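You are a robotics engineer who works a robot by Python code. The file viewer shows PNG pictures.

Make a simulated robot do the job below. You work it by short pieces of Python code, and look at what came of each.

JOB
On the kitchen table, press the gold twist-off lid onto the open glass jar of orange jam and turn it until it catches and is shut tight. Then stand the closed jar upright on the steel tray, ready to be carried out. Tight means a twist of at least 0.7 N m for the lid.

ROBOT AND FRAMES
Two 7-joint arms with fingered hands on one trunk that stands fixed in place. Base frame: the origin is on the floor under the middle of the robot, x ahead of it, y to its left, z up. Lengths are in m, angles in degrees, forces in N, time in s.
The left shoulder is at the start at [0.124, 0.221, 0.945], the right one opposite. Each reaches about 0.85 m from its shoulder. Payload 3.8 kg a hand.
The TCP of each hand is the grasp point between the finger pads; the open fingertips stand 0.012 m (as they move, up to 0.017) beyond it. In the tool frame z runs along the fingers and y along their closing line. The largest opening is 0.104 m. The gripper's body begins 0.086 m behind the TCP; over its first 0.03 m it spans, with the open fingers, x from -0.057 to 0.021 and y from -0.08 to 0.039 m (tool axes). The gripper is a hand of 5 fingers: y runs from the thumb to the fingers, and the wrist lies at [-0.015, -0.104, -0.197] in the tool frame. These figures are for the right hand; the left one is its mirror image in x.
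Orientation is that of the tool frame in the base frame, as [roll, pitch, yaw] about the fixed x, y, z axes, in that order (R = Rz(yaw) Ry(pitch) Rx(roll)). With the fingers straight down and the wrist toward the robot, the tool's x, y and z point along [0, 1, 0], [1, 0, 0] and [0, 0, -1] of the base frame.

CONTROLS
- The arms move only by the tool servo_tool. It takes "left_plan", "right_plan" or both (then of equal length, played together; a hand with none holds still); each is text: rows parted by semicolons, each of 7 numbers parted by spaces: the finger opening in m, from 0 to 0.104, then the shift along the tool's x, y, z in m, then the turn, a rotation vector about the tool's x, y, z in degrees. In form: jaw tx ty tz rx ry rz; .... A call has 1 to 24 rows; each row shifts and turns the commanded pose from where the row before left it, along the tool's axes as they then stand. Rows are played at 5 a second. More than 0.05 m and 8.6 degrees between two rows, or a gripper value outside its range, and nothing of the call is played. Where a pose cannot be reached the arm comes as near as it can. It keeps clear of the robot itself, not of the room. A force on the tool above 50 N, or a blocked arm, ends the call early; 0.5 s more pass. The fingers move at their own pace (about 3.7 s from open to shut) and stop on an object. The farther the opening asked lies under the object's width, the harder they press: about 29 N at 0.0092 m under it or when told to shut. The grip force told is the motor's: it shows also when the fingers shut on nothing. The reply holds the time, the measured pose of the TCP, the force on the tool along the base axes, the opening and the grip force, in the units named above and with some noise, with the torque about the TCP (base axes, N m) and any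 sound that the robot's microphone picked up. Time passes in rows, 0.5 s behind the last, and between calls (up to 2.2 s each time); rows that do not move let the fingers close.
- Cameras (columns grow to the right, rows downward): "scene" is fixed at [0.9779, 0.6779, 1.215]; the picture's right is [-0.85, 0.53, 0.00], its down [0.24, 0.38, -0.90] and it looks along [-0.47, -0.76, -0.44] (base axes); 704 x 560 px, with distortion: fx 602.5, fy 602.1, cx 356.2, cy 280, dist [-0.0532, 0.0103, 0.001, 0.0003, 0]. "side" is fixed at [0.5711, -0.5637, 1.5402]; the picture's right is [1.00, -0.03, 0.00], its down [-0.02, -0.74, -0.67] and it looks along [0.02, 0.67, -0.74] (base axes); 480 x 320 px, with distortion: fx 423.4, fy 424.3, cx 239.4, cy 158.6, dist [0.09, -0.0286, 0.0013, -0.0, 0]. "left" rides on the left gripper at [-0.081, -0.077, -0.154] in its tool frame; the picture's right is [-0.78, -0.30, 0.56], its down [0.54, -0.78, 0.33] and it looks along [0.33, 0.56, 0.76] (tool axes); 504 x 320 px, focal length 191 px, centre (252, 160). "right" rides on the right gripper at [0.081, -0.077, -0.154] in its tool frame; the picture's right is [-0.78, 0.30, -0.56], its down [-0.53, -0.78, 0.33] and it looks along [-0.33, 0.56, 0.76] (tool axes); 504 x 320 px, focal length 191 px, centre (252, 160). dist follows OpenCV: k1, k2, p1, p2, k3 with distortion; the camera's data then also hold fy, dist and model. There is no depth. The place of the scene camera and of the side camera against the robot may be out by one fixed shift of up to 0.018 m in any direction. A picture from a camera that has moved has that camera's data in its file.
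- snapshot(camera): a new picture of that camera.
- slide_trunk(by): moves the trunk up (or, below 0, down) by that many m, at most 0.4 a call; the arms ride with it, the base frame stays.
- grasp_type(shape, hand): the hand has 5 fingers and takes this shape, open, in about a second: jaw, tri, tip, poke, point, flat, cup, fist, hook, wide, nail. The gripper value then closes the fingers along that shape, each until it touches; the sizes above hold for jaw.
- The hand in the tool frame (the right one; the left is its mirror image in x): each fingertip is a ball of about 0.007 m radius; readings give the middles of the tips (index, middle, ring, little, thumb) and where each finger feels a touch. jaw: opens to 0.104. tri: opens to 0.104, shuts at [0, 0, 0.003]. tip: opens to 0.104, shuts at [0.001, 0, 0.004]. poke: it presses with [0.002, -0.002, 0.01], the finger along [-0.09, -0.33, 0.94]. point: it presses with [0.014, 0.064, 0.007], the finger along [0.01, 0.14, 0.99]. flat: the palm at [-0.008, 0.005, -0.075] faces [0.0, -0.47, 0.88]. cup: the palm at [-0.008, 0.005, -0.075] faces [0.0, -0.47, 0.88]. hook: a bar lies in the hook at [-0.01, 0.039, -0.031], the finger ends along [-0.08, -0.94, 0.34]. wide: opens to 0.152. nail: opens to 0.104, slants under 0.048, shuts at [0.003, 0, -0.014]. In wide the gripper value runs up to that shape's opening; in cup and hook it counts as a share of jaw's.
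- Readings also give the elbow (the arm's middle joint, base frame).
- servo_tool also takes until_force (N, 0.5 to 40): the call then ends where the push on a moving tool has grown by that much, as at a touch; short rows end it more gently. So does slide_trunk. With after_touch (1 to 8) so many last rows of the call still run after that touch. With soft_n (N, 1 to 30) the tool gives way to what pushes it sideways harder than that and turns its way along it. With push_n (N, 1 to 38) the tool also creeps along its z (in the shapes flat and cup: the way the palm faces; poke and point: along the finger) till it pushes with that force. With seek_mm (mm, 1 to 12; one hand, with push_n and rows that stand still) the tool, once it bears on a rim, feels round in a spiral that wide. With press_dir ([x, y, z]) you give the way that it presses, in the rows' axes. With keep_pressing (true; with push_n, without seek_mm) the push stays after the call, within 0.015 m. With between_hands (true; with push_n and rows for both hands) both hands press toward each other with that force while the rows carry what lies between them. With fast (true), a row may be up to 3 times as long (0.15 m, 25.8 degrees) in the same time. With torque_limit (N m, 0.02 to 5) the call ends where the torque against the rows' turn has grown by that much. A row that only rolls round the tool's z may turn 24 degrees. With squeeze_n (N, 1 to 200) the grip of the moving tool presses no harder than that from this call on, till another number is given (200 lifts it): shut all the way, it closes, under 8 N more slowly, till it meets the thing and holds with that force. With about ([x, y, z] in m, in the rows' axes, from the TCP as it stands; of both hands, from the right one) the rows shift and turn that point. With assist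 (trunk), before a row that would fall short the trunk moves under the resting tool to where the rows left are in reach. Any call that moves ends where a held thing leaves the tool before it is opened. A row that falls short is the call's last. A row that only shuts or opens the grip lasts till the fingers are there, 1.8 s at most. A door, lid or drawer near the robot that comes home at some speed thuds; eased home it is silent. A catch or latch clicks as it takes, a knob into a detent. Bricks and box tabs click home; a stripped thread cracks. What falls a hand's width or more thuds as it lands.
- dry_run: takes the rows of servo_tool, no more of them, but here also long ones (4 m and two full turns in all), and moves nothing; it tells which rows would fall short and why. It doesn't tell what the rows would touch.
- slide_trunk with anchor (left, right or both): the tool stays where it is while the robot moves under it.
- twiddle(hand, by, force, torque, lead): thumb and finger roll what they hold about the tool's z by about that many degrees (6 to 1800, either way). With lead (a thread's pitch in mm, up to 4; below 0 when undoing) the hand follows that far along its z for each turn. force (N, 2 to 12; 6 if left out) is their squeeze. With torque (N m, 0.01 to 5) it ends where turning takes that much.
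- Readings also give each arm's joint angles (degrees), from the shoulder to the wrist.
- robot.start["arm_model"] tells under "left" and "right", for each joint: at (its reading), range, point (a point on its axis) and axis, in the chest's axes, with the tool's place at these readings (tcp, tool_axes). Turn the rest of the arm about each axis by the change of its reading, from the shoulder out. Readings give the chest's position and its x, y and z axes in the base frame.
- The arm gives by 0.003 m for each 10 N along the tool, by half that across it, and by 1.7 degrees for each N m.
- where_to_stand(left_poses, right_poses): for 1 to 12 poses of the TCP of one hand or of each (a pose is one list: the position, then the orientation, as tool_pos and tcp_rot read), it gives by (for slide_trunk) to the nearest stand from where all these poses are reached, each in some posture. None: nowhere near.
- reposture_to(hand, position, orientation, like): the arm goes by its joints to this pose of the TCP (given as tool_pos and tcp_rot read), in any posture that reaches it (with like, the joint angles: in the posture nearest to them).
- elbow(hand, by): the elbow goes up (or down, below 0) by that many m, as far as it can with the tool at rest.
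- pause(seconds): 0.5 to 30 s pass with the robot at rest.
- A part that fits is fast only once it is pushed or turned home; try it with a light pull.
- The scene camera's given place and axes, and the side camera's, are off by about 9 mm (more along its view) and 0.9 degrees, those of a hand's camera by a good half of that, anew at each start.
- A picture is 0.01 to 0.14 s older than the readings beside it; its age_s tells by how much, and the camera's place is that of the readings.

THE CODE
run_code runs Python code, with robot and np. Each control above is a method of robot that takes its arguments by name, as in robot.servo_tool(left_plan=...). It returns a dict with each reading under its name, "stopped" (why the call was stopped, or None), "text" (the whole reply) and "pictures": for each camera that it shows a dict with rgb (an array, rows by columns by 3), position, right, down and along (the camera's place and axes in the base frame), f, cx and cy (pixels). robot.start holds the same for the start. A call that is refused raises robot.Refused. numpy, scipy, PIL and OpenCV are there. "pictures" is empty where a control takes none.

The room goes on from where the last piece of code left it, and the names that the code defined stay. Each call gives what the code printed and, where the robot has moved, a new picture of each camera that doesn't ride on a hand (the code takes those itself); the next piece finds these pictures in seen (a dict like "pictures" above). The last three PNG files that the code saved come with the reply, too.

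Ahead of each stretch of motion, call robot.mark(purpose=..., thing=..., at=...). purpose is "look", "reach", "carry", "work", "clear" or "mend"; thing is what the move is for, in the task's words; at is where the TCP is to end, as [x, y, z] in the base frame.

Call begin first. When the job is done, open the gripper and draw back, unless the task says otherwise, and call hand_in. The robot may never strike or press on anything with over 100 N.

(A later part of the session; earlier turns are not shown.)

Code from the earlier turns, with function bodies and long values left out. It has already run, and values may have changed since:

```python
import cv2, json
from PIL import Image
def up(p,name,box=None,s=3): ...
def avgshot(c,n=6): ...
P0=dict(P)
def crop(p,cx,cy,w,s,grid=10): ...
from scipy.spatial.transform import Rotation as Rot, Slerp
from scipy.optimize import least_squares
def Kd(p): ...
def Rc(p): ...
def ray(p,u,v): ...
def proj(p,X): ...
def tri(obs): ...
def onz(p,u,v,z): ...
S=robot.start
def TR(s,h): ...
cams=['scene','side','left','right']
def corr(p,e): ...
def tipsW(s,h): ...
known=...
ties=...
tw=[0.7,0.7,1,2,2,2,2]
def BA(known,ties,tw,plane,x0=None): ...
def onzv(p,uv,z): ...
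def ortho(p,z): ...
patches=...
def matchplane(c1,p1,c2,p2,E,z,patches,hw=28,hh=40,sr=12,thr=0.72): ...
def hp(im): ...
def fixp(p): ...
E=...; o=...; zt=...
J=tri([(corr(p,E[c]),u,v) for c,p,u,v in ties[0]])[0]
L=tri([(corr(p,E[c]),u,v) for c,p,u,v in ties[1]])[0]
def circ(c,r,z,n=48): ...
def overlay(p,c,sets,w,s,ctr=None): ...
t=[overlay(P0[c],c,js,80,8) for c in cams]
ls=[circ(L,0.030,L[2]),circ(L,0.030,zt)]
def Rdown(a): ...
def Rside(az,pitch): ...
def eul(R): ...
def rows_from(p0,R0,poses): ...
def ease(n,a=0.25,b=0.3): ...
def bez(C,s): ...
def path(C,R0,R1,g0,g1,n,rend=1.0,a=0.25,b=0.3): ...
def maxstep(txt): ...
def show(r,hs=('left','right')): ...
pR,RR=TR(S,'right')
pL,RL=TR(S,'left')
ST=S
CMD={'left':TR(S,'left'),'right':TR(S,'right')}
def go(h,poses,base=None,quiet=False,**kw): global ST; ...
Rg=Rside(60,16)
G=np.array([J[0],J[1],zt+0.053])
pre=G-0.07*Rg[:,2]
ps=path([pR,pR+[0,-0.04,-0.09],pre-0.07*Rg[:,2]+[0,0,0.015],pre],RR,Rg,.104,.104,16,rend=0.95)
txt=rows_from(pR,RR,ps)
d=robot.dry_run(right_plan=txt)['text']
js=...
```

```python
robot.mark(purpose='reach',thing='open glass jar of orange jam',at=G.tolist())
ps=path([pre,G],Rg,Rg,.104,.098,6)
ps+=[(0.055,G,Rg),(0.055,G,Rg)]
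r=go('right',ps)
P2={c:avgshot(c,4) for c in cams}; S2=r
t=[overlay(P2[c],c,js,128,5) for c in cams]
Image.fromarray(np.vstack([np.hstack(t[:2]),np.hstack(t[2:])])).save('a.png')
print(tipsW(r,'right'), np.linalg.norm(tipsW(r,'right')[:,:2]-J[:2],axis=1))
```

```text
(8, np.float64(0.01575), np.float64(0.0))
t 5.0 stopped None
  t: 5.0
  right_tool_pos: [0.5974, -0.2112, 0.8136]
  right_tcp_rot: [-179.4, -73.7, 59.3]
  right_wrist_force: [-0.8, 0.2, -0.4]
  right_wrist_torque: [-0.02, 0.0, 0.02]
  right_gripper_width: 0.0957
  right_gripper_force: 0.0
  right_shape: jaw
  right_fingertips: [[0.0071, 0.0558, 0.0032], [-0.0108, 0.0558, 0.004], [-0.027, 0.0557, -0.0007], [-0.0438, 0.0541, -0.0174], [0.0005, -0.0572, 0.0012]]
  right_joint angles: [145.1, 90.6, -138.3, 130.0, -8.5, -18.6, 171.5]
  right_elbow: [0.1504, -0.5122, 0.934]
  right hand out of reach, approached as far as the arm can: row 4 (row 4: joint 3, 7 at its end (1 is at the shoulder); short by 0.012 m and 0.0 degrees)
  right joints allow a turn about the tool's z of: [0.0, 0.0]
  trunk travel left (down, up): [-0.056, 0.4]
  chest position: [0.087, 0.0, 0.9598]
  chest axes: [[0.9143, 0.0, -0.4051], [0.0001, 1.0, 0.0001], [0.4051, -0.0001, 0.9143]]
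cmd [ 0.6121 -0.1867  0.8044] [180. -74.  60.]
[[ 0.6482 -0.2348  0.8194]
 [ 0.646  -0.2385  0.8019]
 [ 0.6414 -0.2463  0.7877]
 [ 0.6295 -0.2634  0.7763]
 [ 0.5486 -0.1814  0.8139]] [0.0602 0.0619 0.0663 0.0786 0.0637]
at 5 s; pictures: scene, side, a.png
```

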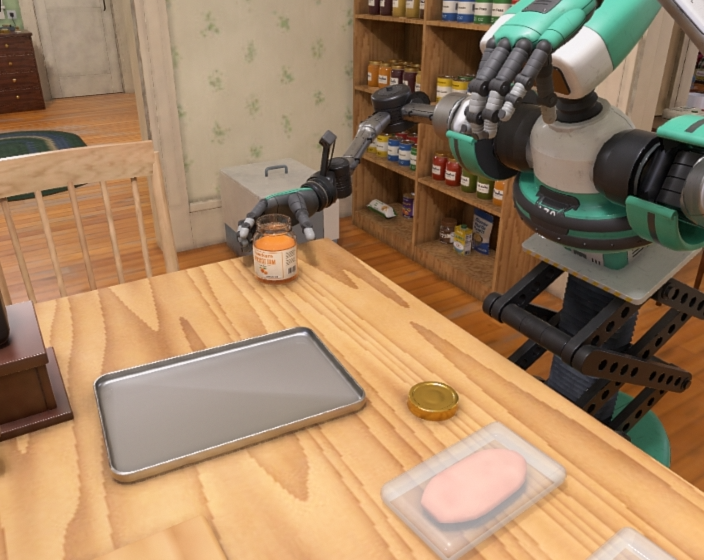

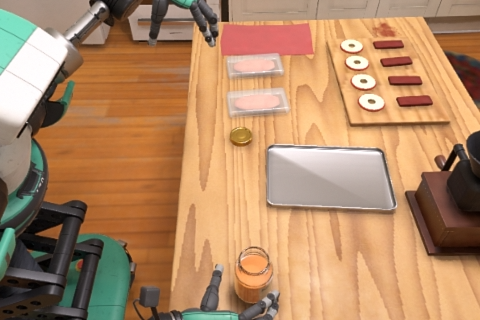

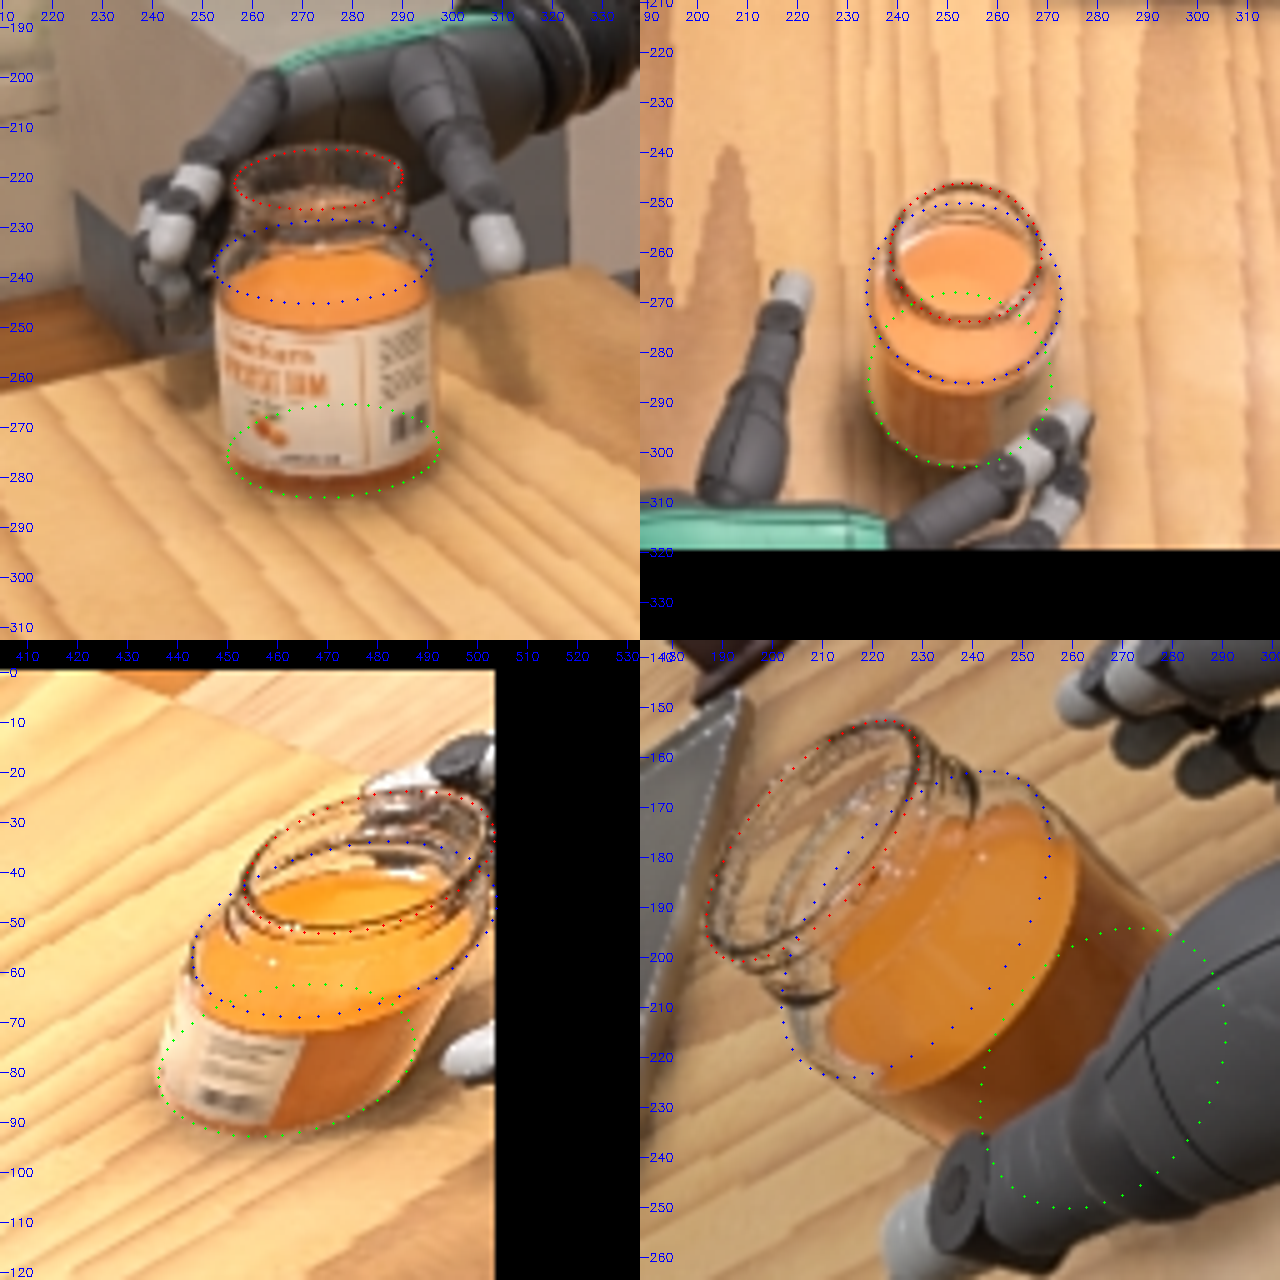

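```python
CMD['right']=TR(ST,'right')
AM=S['arm_model']
def fk(h,q,s=None,pts=False):
    s=s or ST; m=AM[h]; R=np.eye(3);t=np.zeros(3); Pn=[]
    for i in range(7):
        p=np.array(m['point'][i]);a=np.array(m['axis'][i]); a=a/np.linalg.norm(a)
        Pn.append(R@p+t)
        Ri=Rot.from_rotvec(a*np.radians(q[i]-m['at'][i])).as_matrix()
        t=t+R@(p-Ri@p); R=R@Ri
    C=np.array(s['chest axes']).T; c=np.array(s['chest position'])
    T=C@(R@np.array(m['tcp'])+t)+c; RR_=C@R@np.array(m['tool_axes']).T
    if pts: return T,RR_,np.array(Pn)@C.T+c
    return T,RR_
q=np.array(ST['right_joint angles']); T,R_,pp=fk('right',q,pts=True); print(T,eul(R_),pp)
def ik(h,p,R,q0,ez):
    def res(q):
        T,Q,pp=fk(h,q,pts=True); return np.r_[(T-p)*1000,Rot.from_matrix(Q.T@R).as_rotvec(degrees=True)*3,(pp[3,2]-ez)*300]
    o=least_squares(res,q0); return o.x,o.cost,fk(h,o.x,pts=True)[2][3]
pc,Rc_=TR(ST,'right')
for name,p,R in [('now',pc,Rc_),('G60',G,Rg),('G70',G,Rside(70,16)),('G50',G,Rside(50,16))]:
    q0=q.copy(); print(name)
    for ez in np.arange(0.93,0.70,-0.03):
        q0,c,e=ik('right',p,R,q0,ez); print(' ',round(ez,2),q0.round(0),round(c,2),e.round(3))
print(robot.dry_run(right_plan=rows_from(pc,Rc_,[(0.095,G,Rg)]))['text'])
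```

```text
[ 0.5964 -0.2121  0.8139] [-179.5566  -73.6837   59.4335] [[ 0.1232 -0.1521  0.9438]
 [ 0.1232 -0.2211  0.9438]
 [ 0.1224 -0.3087  0.9434]
 [ 0.1489 -0.5133  0.9337]
 [ 0.2444 -0.4692  0.9046]
 [ 0.4089 -0.327   0.8552]
 [ 0.4587 -0.3071  0.8427]]
now
  0.93 [ 182.   91. -175.  130.   -7.  -19.  170.] 0.0 [ 0.149 -0.513  0.93 ]
  0.9 [ 187.   97. -178.  130.    7.  -19.  151.] 0.0 [ 0.141 -0.511  0.9  ]
  0.87 [ 189.  104. -177.  130.   20.  -20.  134.] 0.0 [ 0.134 -0.505  0.87 ]
  0.84 [ 190.  110. -176.  130.   30.  -22.  119.] 0.0 [ 0.128 -0.496  0.84 ]
  0.81 [ 191.  117. -175.  130.   38.  -26.  107.] 0.0 [ 0.123 -0.482  0.81 ]
  0.78 [ 193.  124. -174.  130.   43.  -30.   96.] 0.0 [ 0.121 -0.465  0.78 ]
  0.75 [ 194.  132. -172.  130.   47.  -35.   87.] 0.0 [ 0.12  -0.441  0.75 ]
  0.72 [ 196.  140. -170.  130.   49.  -41.   78.] 0.0 [ 0.122 -0.411  0.72 ]
G60
  0.93 [ 106.   84. -100.  128.  -13.  -23.  176.] 0.0 [ 0.182 -0.508  0.93 ]
  0.9 [ 55.  82. -47. 128.  -2. -22. 161.] 0.0 [ 0.173 -0.507  0.9  ]
  0.87 [ 34.  77. -25. 128.   8. -23. 146.] 0.0 [ 0.164 -0.502  0.87 ]
  0.84 [ 27.  70. -15. 128.  18. -24. 131.] 0.0 [ 0.157 -0.494  0.84 ]
  0.81 [ 23.  64.  -9. 128.  26. -26. 118.] 0.0 [ 0.15  -0.481  0.81 ]
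  0.78 [ 21.  57.  -5. 128.  33. -29. 106.] 0.0 [ 0.145 -0.464  0.78 ]
  0.75 [ 20.  49.  -1. 128.  38. -34.  95.] 0.0 [ 0.141 -0.441  0.75 ]
  0.72 [ 20.  40.   2. 128.  41. -39.  84.] 0.0 [ 0.14 -0.41  0.72]
G70
  0.93 [104.  84. -98. 121. -22.  -7. 184.] 0.0 [ 0.182 -0.508  0.93 ]
  0.9 [ 55.  82. -46. 121.  24.  -7. 133.] 0.0 [ 0.173 -0.507  0.9  ]
  0.87 [ 35.  76. -24. 121.  51. -11. 102.] 0.0 [ 0.166 -0.502  0.87 ]
  0.84 [ 28.  70. -14. 121.  61. -16.  88.] 0.0 [ 0.16  -0.493  0.84 ]
  0.81 [ 25.  63.  -8. 121.  65. -21.  79.] 0.0 [ 0.155 -0.48   0.81 ]
  0.78 [ 24.  56.  -3. 121.  67. -27.  72.] 0.0 [ 0.152 -0.463  0.78 ]
  0.75 [ 23.  48.   0. 121.  67. -33.  67.] 0.0 [ 0.151 -0.44   0.75 ]
  0.72 [ 24.  40.   4. 121.  66. -41.  61.] 0.0 [ 0.152 -0.409  0.72 ]
G50
  0.93 [ 109.   81. -105.  133.  -11.  -40.  177.] 0.0 [ 0.196 -0.505  0.93 ]
  0.9 [ 68.  80. -63. 133.  -7. -39. 168.] 0.0 [ 0.185 -0.505  0.9  ]
  0.87 [ 44.  76. -37. 133.  -3. -39. 158.] 0.0 [ 0.175 -0.5    0.87 ]
  0.84 [ 32.  70. -24. 133.   1. -39. 149.] 0.0 [ 0.166 -0.492  0.84 ]
  0.81 [ 26.  64. -16. 133.   5. -39. 139.] 0.0 [ 0.158 -0.48   0.81 ]
  0.78 [ 23.  57. -11. 133.   9. -40. 129.] 0.0 [ 0.15  -0.463  0.78 ]
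  0.75 [ 21.  49.  -7. 133.  13. -41. 118.] 0.0 [ 0.143 -0.441  0.75 ]
  0.72 [ 20.  41.  -3. 133.  17. -43. 107.] 0.0 [ 0.138 -0.41   0.72 ]
every row is in reach
right fingertips at the last pose, as now bent (base frame): [[0.663, -0.211, 0.81], [0.661, -0.214, 0.793], [0.657, -0.221, 0.779], [0.645, -0.238, 0.768], [0.564, -0.157, 0.804]]
at 5 s; pictures: scene, side
```

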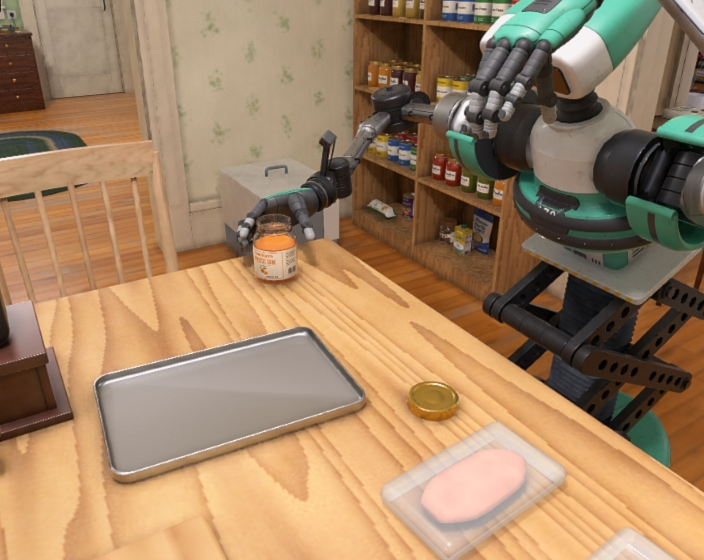

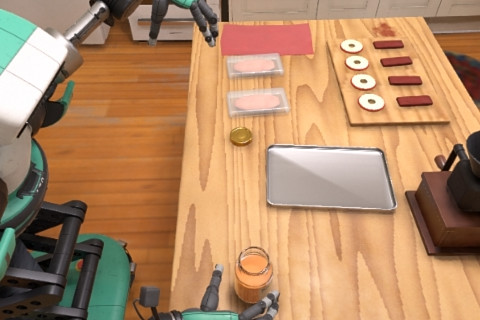

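```python
for ez,q0 in [(0.92,[80,84,-75,128,-10,-22,170]),(0.90,[55,82,-47,128,-2,-22,161]),(0.885,[45,80,-35,128,3,-22,153]),(0.87,[34,77,-25,128,8,-23,146])]:
    q1,c,e=ik('right',G,Rg,q0,ez); print(ez,q1.round(0))
    for s in np.linspace(0,1,6):
        T,Q=fk('right',q+(q1-q)*s); print('   ',(Rg.T@(T-G)*1000).round(1),Rot.from_matrix(Rg.T@Q).as_rotvec(degrees=True).round(1))
ps=path([pc,G],Rc_,Rg,.096,.096,4)
print(robot.dry_run(right_plan=rows_from(pc,Rc_,ps))['text'])
Tt=np.array([0.79,0.08,G[2]+0.01])
ps2=path([G,G+[0,0,0.07],Tt+[0,0,0.07],Tt],Rg,Rg,.055,.055,16)
print(robot.dry_run(right_plan=rows_from(pc,Rc_,ps+ps2))['text'])
```

```text
0.92 [ 86.  84. -80. 128.  -9. -23. 171.]
    [  1.   -0.9 -31.2] [-0.1 -0.3  0.2]
    [  0.    0.6 -26.9] [-0.2 -1.2 -0.4]
    [ -0.2   0.8 -20.4] [-0.1 -1.6 -0.8]
    [ -0.1   0.2 -13. ] [ 0.1 -1.5 -0.9]
    [ 0.1 -0.3 -5.8] [ 0.2 -0.9 -0.6]
    [0. 0. 0.] [-0. -0.  0.]
0.9 [ 55.  82. -47. 128.  -2. -22. 161.]
    [  1.   -0.9 -31.2] [-0.1 -0.3  0.2]
    [  0.9  -1.2 -24. ] [ 0.3 -1.8 -1.1]
    [  1.9  -3.6 -13.8] [ 0.9 -2.4 -1.8]
    [ 2.9 -5.8 -4.1] [ 1.4 -2.1 -1.9]
    [ 2.8 -5.3  1.5] [ 1.2 -1.2 -1.3]
    [ 0.  0. -0.] [-0. -0.  0.]
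0.885 [ 42.  79. -34. 128.   3. -22. 153.]
    [  1.   -0.9 -31.2] [-0.1 -0.3  0.2]
    [  1.9  -3.2 -20.7] [ 0.8 -2.4 -1.6]
    [ 4.1 -8.2 -6.7] [ 1.9 -3.  -2.6]
    [  6.  -12.    4.8] [ 2.7 -2.5 -2.7]
    [  5.6 -10.2   8.5] [ 2.2 -1.2 -1.8]
    [ 0. -0.  0.] [-0. -0.  0.]
0.87 [ 34.  77. -25. 128.   8. -23. 146.]
    [  1.   -0.9 -31.2] [-0.1 -0.3  0.2]
    [  3.   -5.3 -17.1] [ 1.3 -2.9 -2.2]
    [  6.5 -13.3   0.9] [ 3.  -3.6 -3.5]
    [  9.7 -18.6  14.3] [ 3.9 -2.8 -3.5]
    [  9.  -15.3  15.7] [ 3.1 -1.2 -2.3]
    [-0.  0.  0.] [-0. -0.  0.]
every row is in reach
right fingertips at the last pose, as now bent (base frame): [[0.663, -0.211, 0.81], [0.661, -0.214, 0.793], [0.657, -0.221, 0.779], [0.645, -0.238, 0.768], [0.564, -0.157, 0.804]]
every row is in reach
right fingertips at the last pose, as now bent (base frame): [[0.84, 0.057, 0.82], [0.838, 0.053, 0.804], [0.834, 0.046, 0.789], [0.822, 0.029, 0.779], [0.741, 0.111, 0.815]]
at 5 s; pictures: scene, side
```

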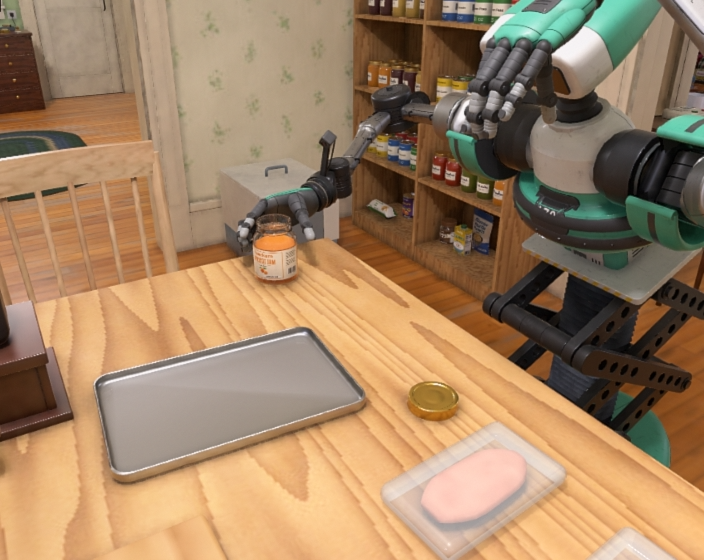

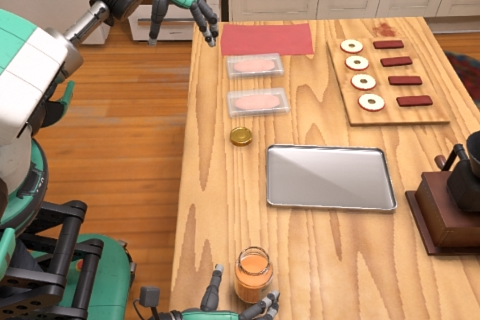

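```python
robot.mark(purpose='reach',thing='open glass jar of orange jam',at=G.tolist())
ps=path([pc,G],Rc_,Rg,.096,.096,4)+[(0.055,G,Rg),(0.055,G,Rg)]
r=go('right',ps)
P2={c:avgshot(c,4) for c in cams}; S2=r
t=[overlay(P2[c],c,js,128,5) for c in cams]
Image.fromarray(np.vstack([np.hstack(t[:2]),np.hstack(t[2:])])).save('a.png')
print(tipsW(r,'right'), np.linalg.norm(tipsW(r,'right')[:,:2]-J[:2],axis=1))
```

```text
(6, np.float64(0.010275923316179427), np.float64(0.1253913872640382))
t 8.5 stopped None
  t: 8.5
  right_tool_pos: [0.6126, -0.1871, 0.8038]
  right_tcp_rot: [179.9, -74.0, 60.2]
  right_wrist_force: [-0.9, 0.4, 0.6]
  right_mean force: [-0.18, 0.72, 0.74]
  right_wrist_torque: [-0.05, -0.02, -0.04]
  right_gripper_width: 0.0597
  right_gripper_force: 14.6
  right_shape: jaw
  right_fingertips: [[0.0062, 0.0387, 0.0043], [-0.0111, 0.0406, 0.0047], [-0.0274, 0.0407, -0.0001], [-0.0429, 0.0361, -0.0124], [0.0012, -0.0393, 0.0029]]
  right_touch: [[0.0059, 0.0353, 0.0023], [-0.0104, 0.0367, 0.003], [-0.0273, 0.0349, 0.0021], -, [-0.0001, -0.035, -0.0013]]
  right_joint angles: [84.6, 83.9, -78.8, 127.7, -9.4, -22.4, 171.2]
  right_elbow: [0.1812, -0.5041, 0.9196]
  right joints allow a turn about the tool's z of: [160.0, 0.0]
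  trunk travel left (down, up): [-0.055, 0.401]
  chest position: [0.0882, -0.0003, 0.9601]
  chest axes: [[0.9148, 0.0, -0.4039], [0.0, 1.0, -0.0001], [0.4039, 0.0001, 0.9148]]
cmd [ 0.6121 -0.1867  0.8044] [180. -74.  60.]
[[ 0.6491 -0.2013  0.8086]
 [ 0.6485 -0.2061  0.7919]
 [ 0.6441 -0.214   0.7775]
 [ 0.6321 -0.2257  0.766 ]
 [ 0.5801 -0.1648  0.8041]] [0.0397 0.0412 0.042  0.0438 0.0388]
at 8 s; pictures: scene, side, a.png
```

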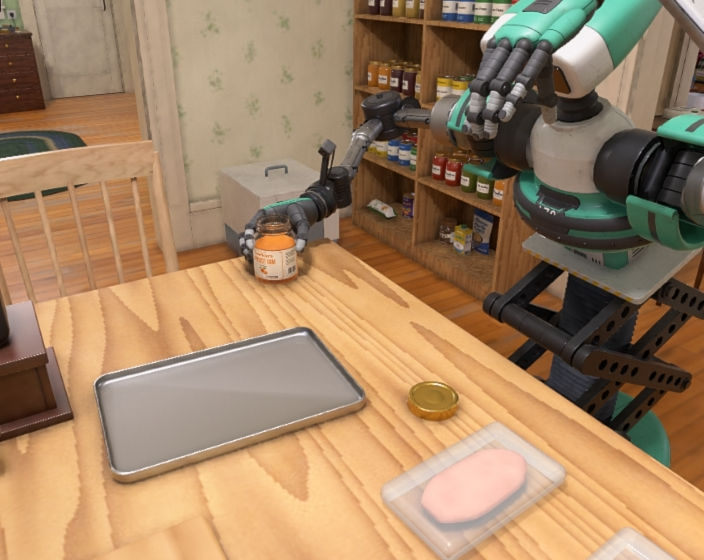

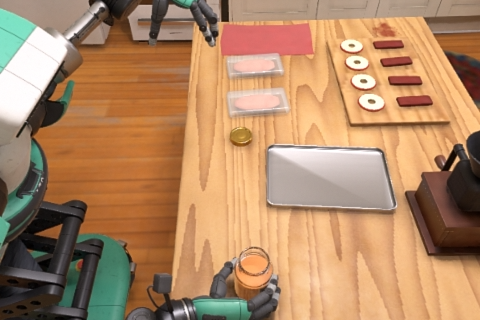

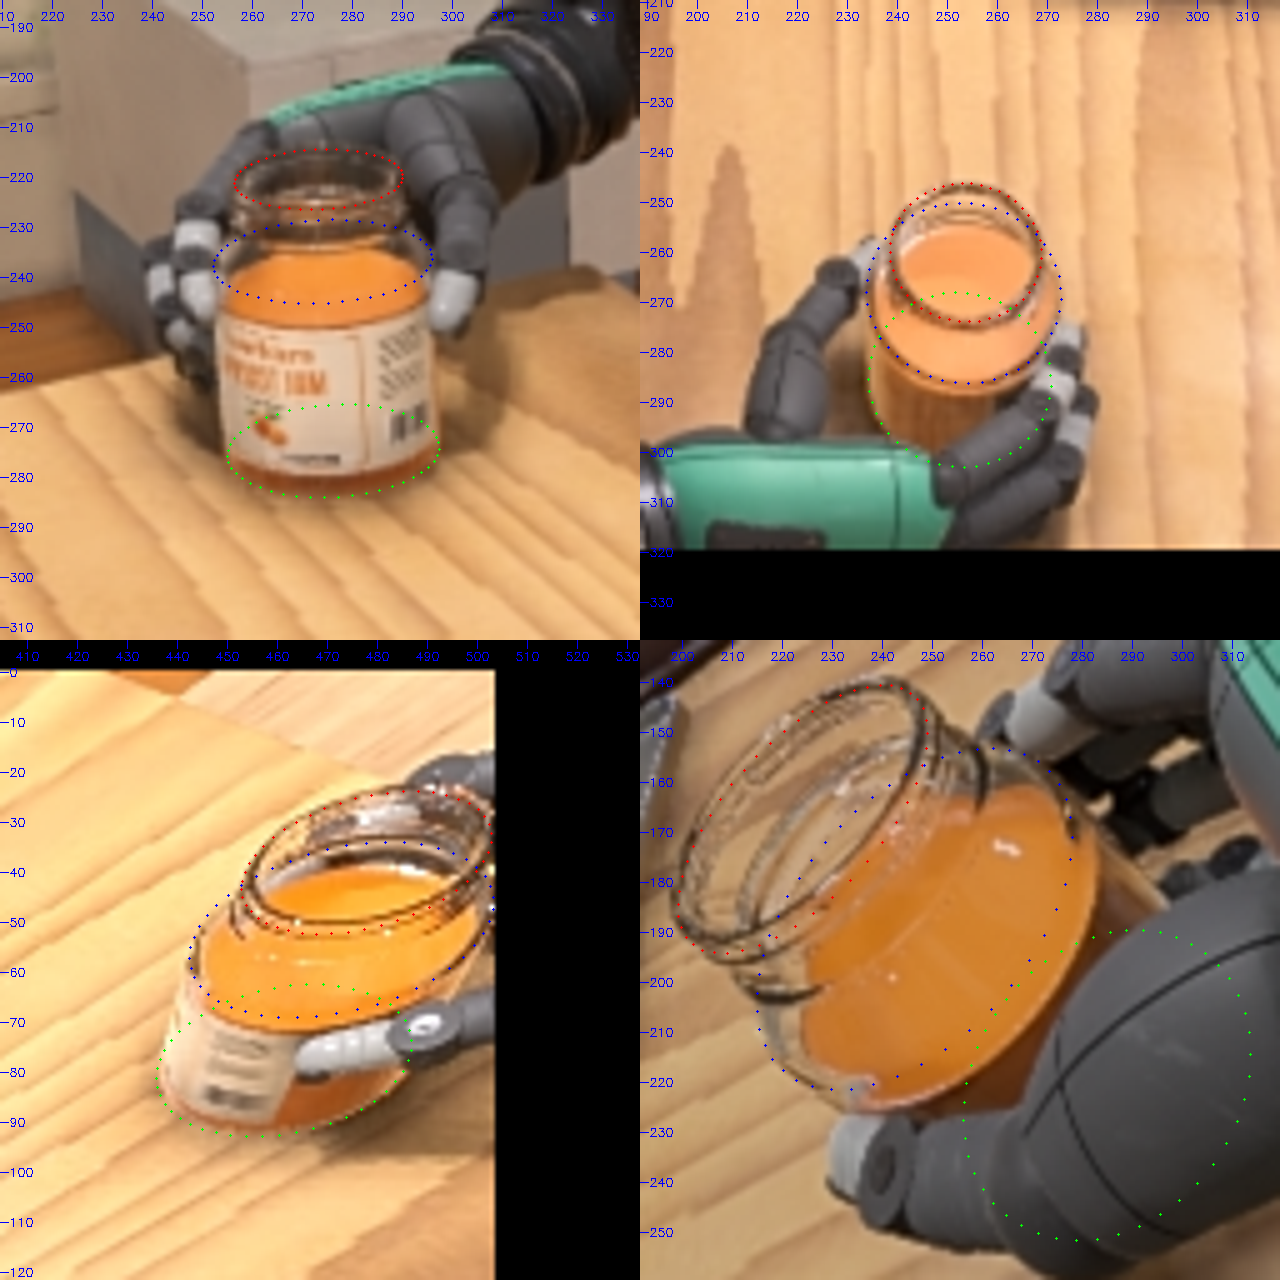

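```python
a0=5
Rl=Rdown(a0); Lg=np.array([L[0],L[1],zt+0.013])-0.001*Rl[:,0]
robot.mark(purpose='reach',thing='gold twist-off lid',at=Lg.tolist())
pL,RL=TR(ST,'left')
above=Lg+[0,0,0.03]
ps=path([pL,pL+[0.08,0.03,-0.07],above+[0,0,0.10],above],RL,Rl,.104,.074,13)
txt=rows_from(pL,RL,ps); print(maxstep(txt)); d=robot.dry_run(left_plan=txt+'; '+rows_from(above,Rl,path([above,Lg],Rl,Rl,.074,.074,4)))['text']; print(d)
if d.startswith('every'):
    r=robot.grasp_type(shape='tri',hand='left'); show(r,('left',))
    r=robot.servo_tool(left_plan=txt,right_plan='; '.join(['0 0 0 0 0 0 0']*len(ps))); ST=r; CMD['left']=(above,Rl); show(r)
    P3={c:avgshot(c,4) for c in cams}; S3=r
    ls=[circ(L,0.0295,L[2]),circ(L,0.0295,zt)]
    tp=tipsW(r,'left'); print(tp)
    t=[overlay(P3['scene'],'scene',ls+[tp],128,5),overlay(P3['side'],'side',ls+[tp],80,8),overlay(P3['left'],'left',ls+[tp],128,5),overlay(P3['right'],'right',js,128,5)]
    Image.fromarray(np.vstack([np.hstack(t[:2]),np.hstack(t[2:])])).save('a.png')
```

```text
(13, np.float64(0.03268585779813649), np.float64(0.5401120254169499))
every row is in reach
left fingertips at the last pose, as now bent (base frame): [[0.659, 0.218, 0.762], [0.658, 0.235, 0.761], [0.658, 0.253, 0.765], [0.653, 0.267, 0.784], [0.541, 0.214, 0.762]]
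t 9.4 stopped None
  t: 9.4
  left_tool_pos: [0.4828, 0.1803, 1.0661]
  left_tcp_rot: [-180.0, 0.0, 89.9]
  left_wrist_force: [0.7, 0.1, 0.8]
  left_wrist_torque: [-0.02, 0.0, 0.0]
  left_gripper_width: 0.1021
  left_gripper_force: 0.0
  left_shape: tri
  left_fingertips: [[-0.0083, 0.0588, 0.0024], [0.0087, 0.0586, 0.0038], [0.0253, -0.0063, -0.0501], [0.0362, -0.0083, -0.0551], [-0.0002, -0.0589, 0.0026]]
  left_joint angles: [136.1, 49.4, -55.3, 109.1, 88.3, -115.1, 56.4]
  left_elbow: [0.3127, 0.4304, 1.0384]
  trunk travel left (down, up): [-0.055, 0.401]
  chest position: [0.0883, -0.0003, 0.9601]
  chest axes: [[0.9148, 0.0, -0.4039], [0.0, 1.0, -0.0001], [0.4039, 0.0001, 0.9148]]
t 12.4 stopped None
  t: 12.4
  left_tool_pos: [0.5996, 0.2196, 0.7924]
  left_tcp_rot: [-179.8, 0.1, 94.7]
  left_wrist_force: [0.7, 1.0, 0.5]
  left_wrist_torque: [-0.02, 0.02, -0.02]
  left_gripper_width: 0.0737
  left_gripper_force: 0.1
  left_shape: tri
  left_fingertips: [[-0.0085, 0.0437, 0.0035], [0.0087, 0.0435, 0.0039], [0.0246, -0.0074, -0.0559], [0.0365, -0.0085, -0.0612], [-0.0002, -0.0443, 0.0036]]
  left_joint angles: [115.2, 63.8, -82.9, 117.2, 62.7, -77.8, 60.1]
  left_elbow: [0.2789, 0.4693, 0.9483]
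  right_tool_pos: [0.6126, -0.1875, 0.8039]
  right_tcp_rot: [179.9, -73.9, 60.2]
  right_wrist_force: [-0.2, 0.7, 0.5]
  right_wrist_torque: [-0.17, -0.03, -0.01]
  right_gripper_width: 0.0573
  right_gripper_force: 29.1
  right_shape: jaw
  right_fingertips: [[0.0062, 0.0387, 0.0043], [-0.0108, 0.0399, 0.0038], [-0.0274, 0.0407, -0.0001], [-0.0427, 0.035, -0.0118], [0.0001, -0.0382, 0.003]]
  right_touch: [[0.006, 0.0348, 0.0025], [-0.0112, 0.0352, 0.0034], [-0.0272, 0.035, 0.0021], [-0.0423, 0.0312, -0.0087], [0.0006, -0.035, -0.0014]]
  right_joint angles: [85.1, 84.1, -78.7, 128.1, -8.5, -22.5, 170.4]
  right_elbow: [0.1812, -0.5103, 0.9164]
  left joints allow a turn about the tool's z of: [200.0, -140.0]
  right joints allow a turn about the tool's z of: [160.0, 0.0]
  trunk travel left (down, up): [-0.055, 0.401]
  chest position: [0.0885, 0.0005, 0.9586]
  chest axes: [[0.9136, 0.0, -0.4067], [0.0, 1.0, -0.0001], [0.4067, 0.0001, 0.9136]]
[[0.6438 0.2147 0.7888]
 [0.6422 0.2318 0.7883]
 [0.5904 0.2436 0.8483]
 [0.5883 0.2554 0.8536]
 [0.5555 0.2158 0.789 ]]
at 12 s; pictures: scene, side, a.png
```

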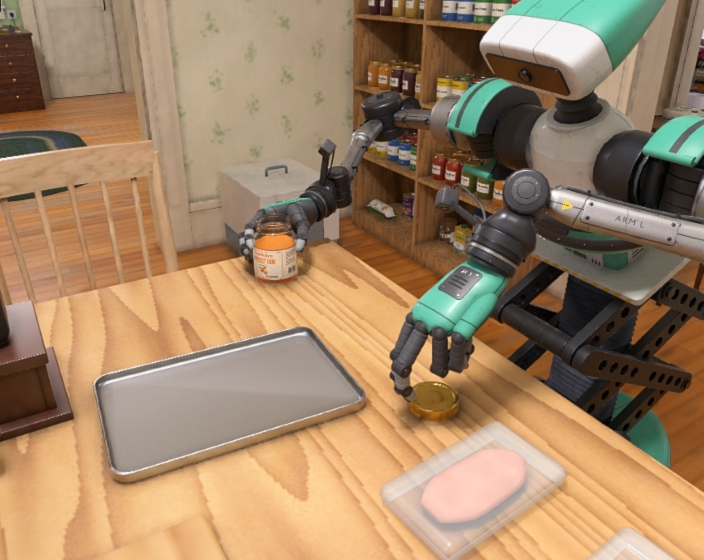

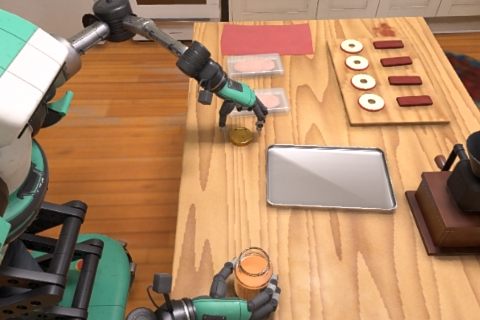

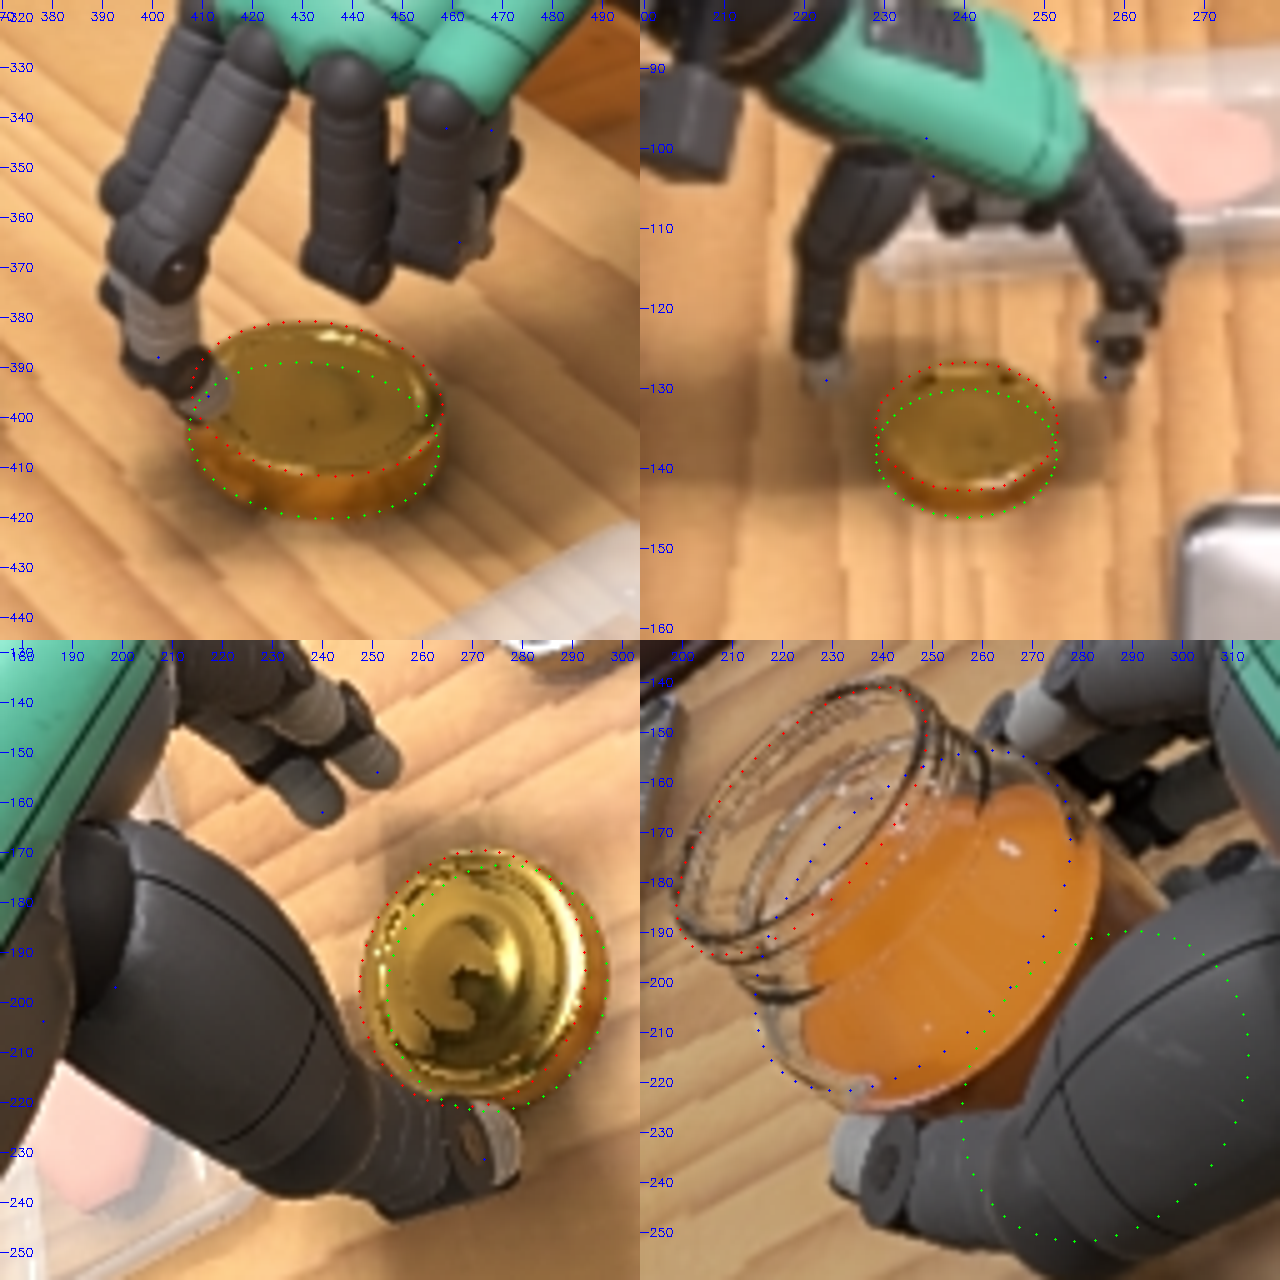

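```python
Lg=np.array([L[0],L[1]+0.0002,zt+0.010])
robot.mark(purpose='reach',thing='gold twist-off lid',at=Lg.tolist())
zs=[0.786,0.778,0.772,0.768,0.765,0.7635,0.762,0.7605,0.759,0.7575,0.756]
ps=[(0.070,np.array([Lg[0],Lg[1],z]),Rl) for z in zs]
r=go('left',ps,until_force=2.5)
P4={c:avgshot(c,4) for c in cams}; S4=r
tp=tipsW(r,'left'); print(tp)
t=[overlay(P4['scene'],'scene',ls+[tp],128,5,ctr=L),overlay(P4['side'],'side',ls+[tp],64,10,ctr=L),overlay(P4['left'],'left',ls+[tp],128,5,ctr=L),overlay(P4['right'],'right',ls+[tp],128,5,ctr=L)]
Image.fromarray(np.vstack([np.hstack(t[:2]),np.hstack(t[2:])])).save('a.png')
```

```text
(11, np.float64(0.008485304944431872), np.float64(0.0))
t 15.3 stopped stopped in row 10 (left hand): the force on the tool changed by as much as was asked; the commanded pose now lies on the row's line, as far along as the tool got
  t: 15.3
  left_tool_pos: [0.6001, 0.22, 0.7612]
  left_tcp_rot: [180.0, 0.0, 94.8]
  left_wrist_force: [-0.7, -1.0, 1.8]
  left_wrist_torque: [0.06, -0.06, 0.02]
  left_gripper_width: 0.0699
  left_gripper_force: 0.1
  left_shape: tri
  left_fingertips: [[-0.0088, 0.0421, 0.004], [0.0089, 0.0413, 0.0033], [0.0254, -0.0066, -0.055], [0.0365, -0.0085, -0.0612], [0.0002, -0.0432, 0.0032]]
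  left_touch: [-, [0.0116, 0.0418, 0.0122], -, -, -]
  left_joint angles: [111.4, 64.5, -84.2, 118.0, 58.6, -74.7, 61.7]
  left_elbow: [0.2792, 0.4724, 0.9413]
  left joints allow a turn about the tool's z of: [200.0, -130.0]
  trunk travel left (down, up): [-0.055, 0.402]
  chest position: [0.0883, 0.0004, 0.9587]
  chest axes: [[0.9137, 0.0001, -0.4064], [0.0, 1.0, 0.0], [0.4064, 0.0, 0.9137]]
  stopped in row 10 (left hand): the force on the tool changed by as much as was asked; the commanded pose now lies on the row's line, as far along as the tool got
cmd [0.6   0.22  0.756] [180.   0.  95.]
[[0.6428 0.2148 0.7572]
 [0.6405 0.2323 0.7579]
 [0.5914 0.2448 0.8162]
 [0.5886 0.2557 0.8224]
 [0.557  0.2166 0.758 ]]
at 15 s; pictures: scene, side, a.png
```

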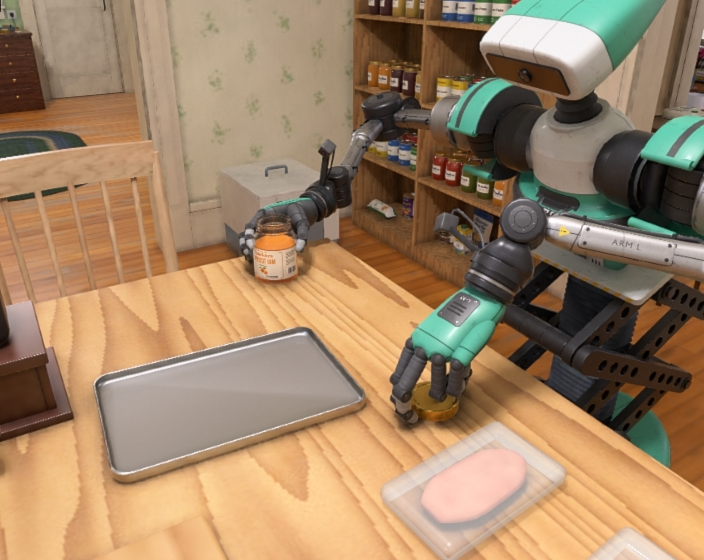

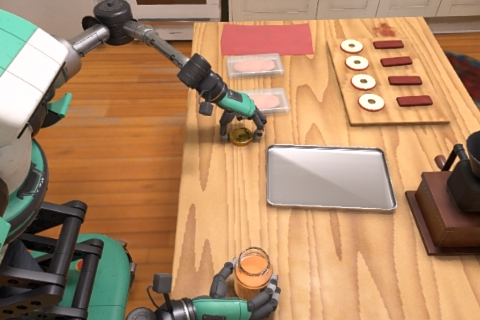

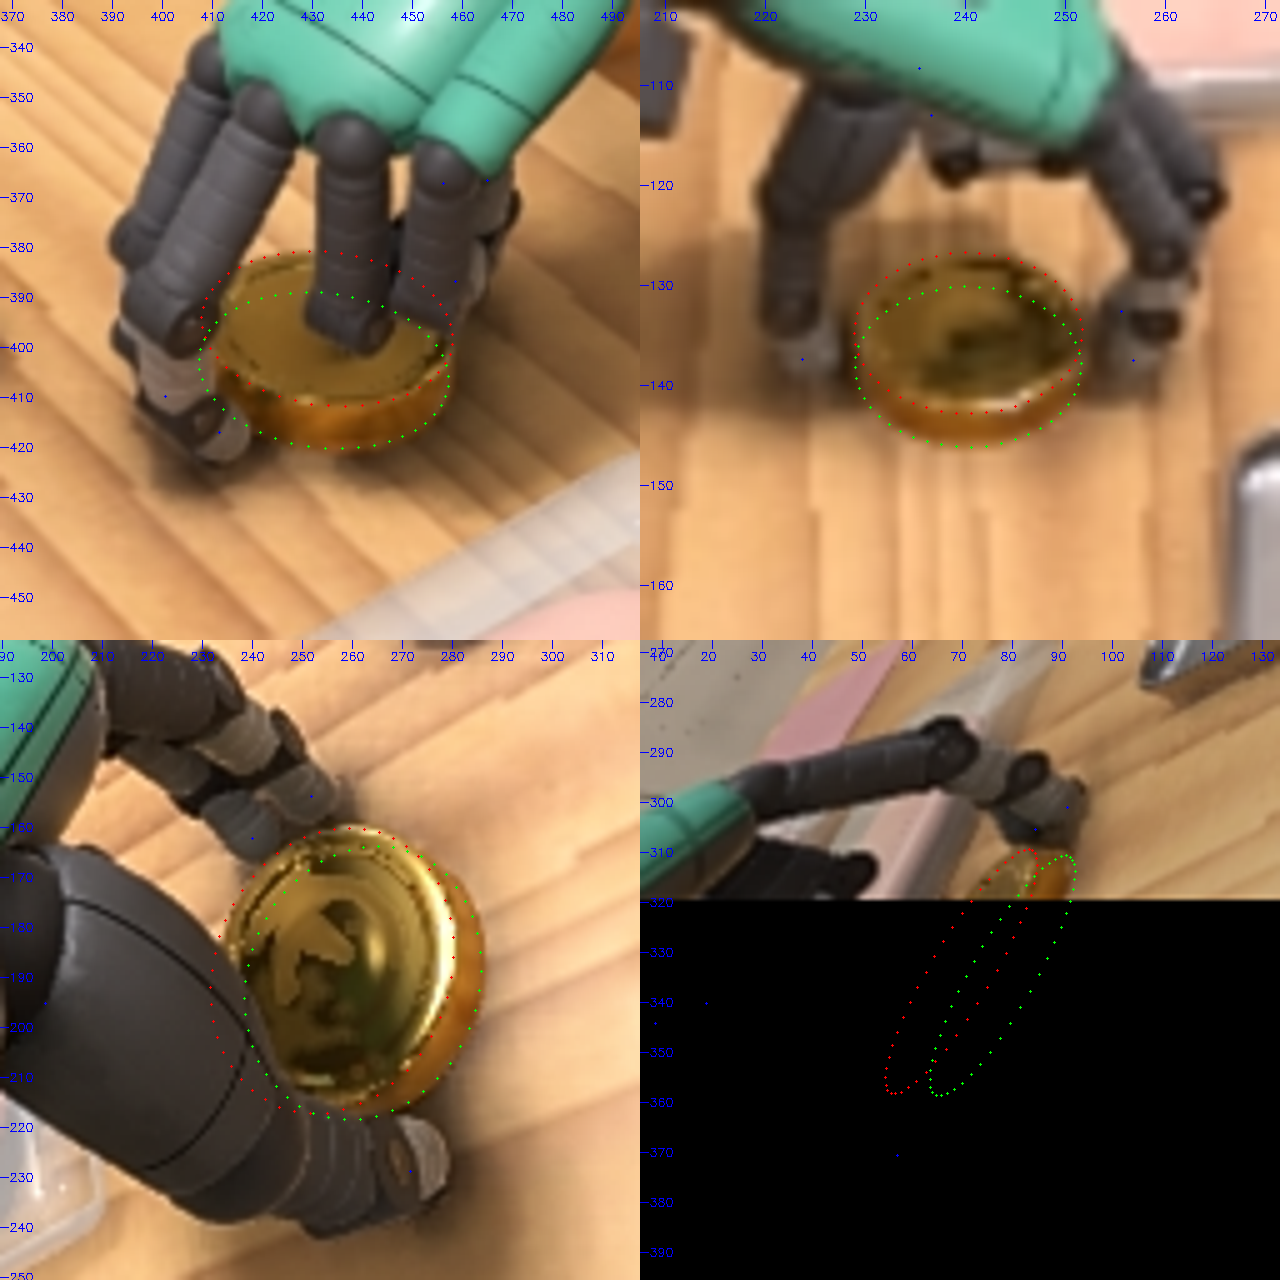

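```python
robot.mark(purpose='reach',thing='gold twist-off lid',at=[0.600,0.220,0.762])
r=robot.servo_tool(left_plan="0.066 0 0 -0.0008 0 0 0; 0 0 0 0 0 0 0; 0 0 0 0 0 0 0"); ST=r; show(r,('left',))
P5={c:avgshot(c,4) for c in cams}; S5=r
tp=tipsW(r,'left'); print(tp)
t=[overlay(P5['scene'],'scene',ls+[tp],128,5,ctr=L),overlay(P5['side'],'side',ls+[tp],64,10,ctr=L),overlay(P5['left'],'left',ls+[tp],128,5,ctr=L),overlay(P5['right'],'right',ls+[tp],128,5,ctr=L)]
Image.fromarray(np.vstack([np.hstack(t[:2]),np.hstack(t[2:])])).save('a.png')
```

```text
t 16.9 stopped None
  t: 16.9
  left_tool_pos: [0.6004, 0.2212, 0.7622]
  left_tcp_rot: [-179.8, 0.0, 94.8]
  left_wrist_force: [0.1, 0.1, -0.6]
  left_mean force: [-0.02, 0.24, -0.13]
  left_wrist_torque: [-0.02, 0.02, -0.01]
  left_gripper_width: 0.0468
  left_gripper_force: 28.9
  left_shape: tri
  left_fingertips: [[-0.0106, 0.0346, 0.0046], [0.0098, 0.0352, 0.0031], [0.0244, -0.0064, -0.0634], [0.0357, -0.008, -0.0677], [-0.0002, -0.0331, 0.0028]]
  left_touch: [[-0.0084, 0.0313, 0.0041], [0.0089, 0.0313, 0.0037], -, -, [0.0007, -0.0296, 0.0032]]
  left_joint angles: [111.5, 64.6, -84.1, 118.1, 58.9, -74.8, 61.6]
  left_elbow: [0.2761, 0.4708, 0.9402]
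  left joints allow a turn about the tool's z of: [200.0, -130.0]
  trunk travel left (down, up): [-0.055, 0.402]
  chest position: [0.0886, 0.0004, 0.9586]
  chest axes: [[0.9135, 0.0, -0.4068], [0.0, 1.0, -0.0001], [0.4068, 0.0, 0.9135]]
[[0.6357 0.2135 0.7575]
 [0.6346 0.2339 0.759 ]
 [0.5922 0.245  0.8256]
 [0.5897 0.2561 0.8299]
 [0.5674 0.2182 0.7595]]
at 17 s; pictures: scene, side, a.png
```

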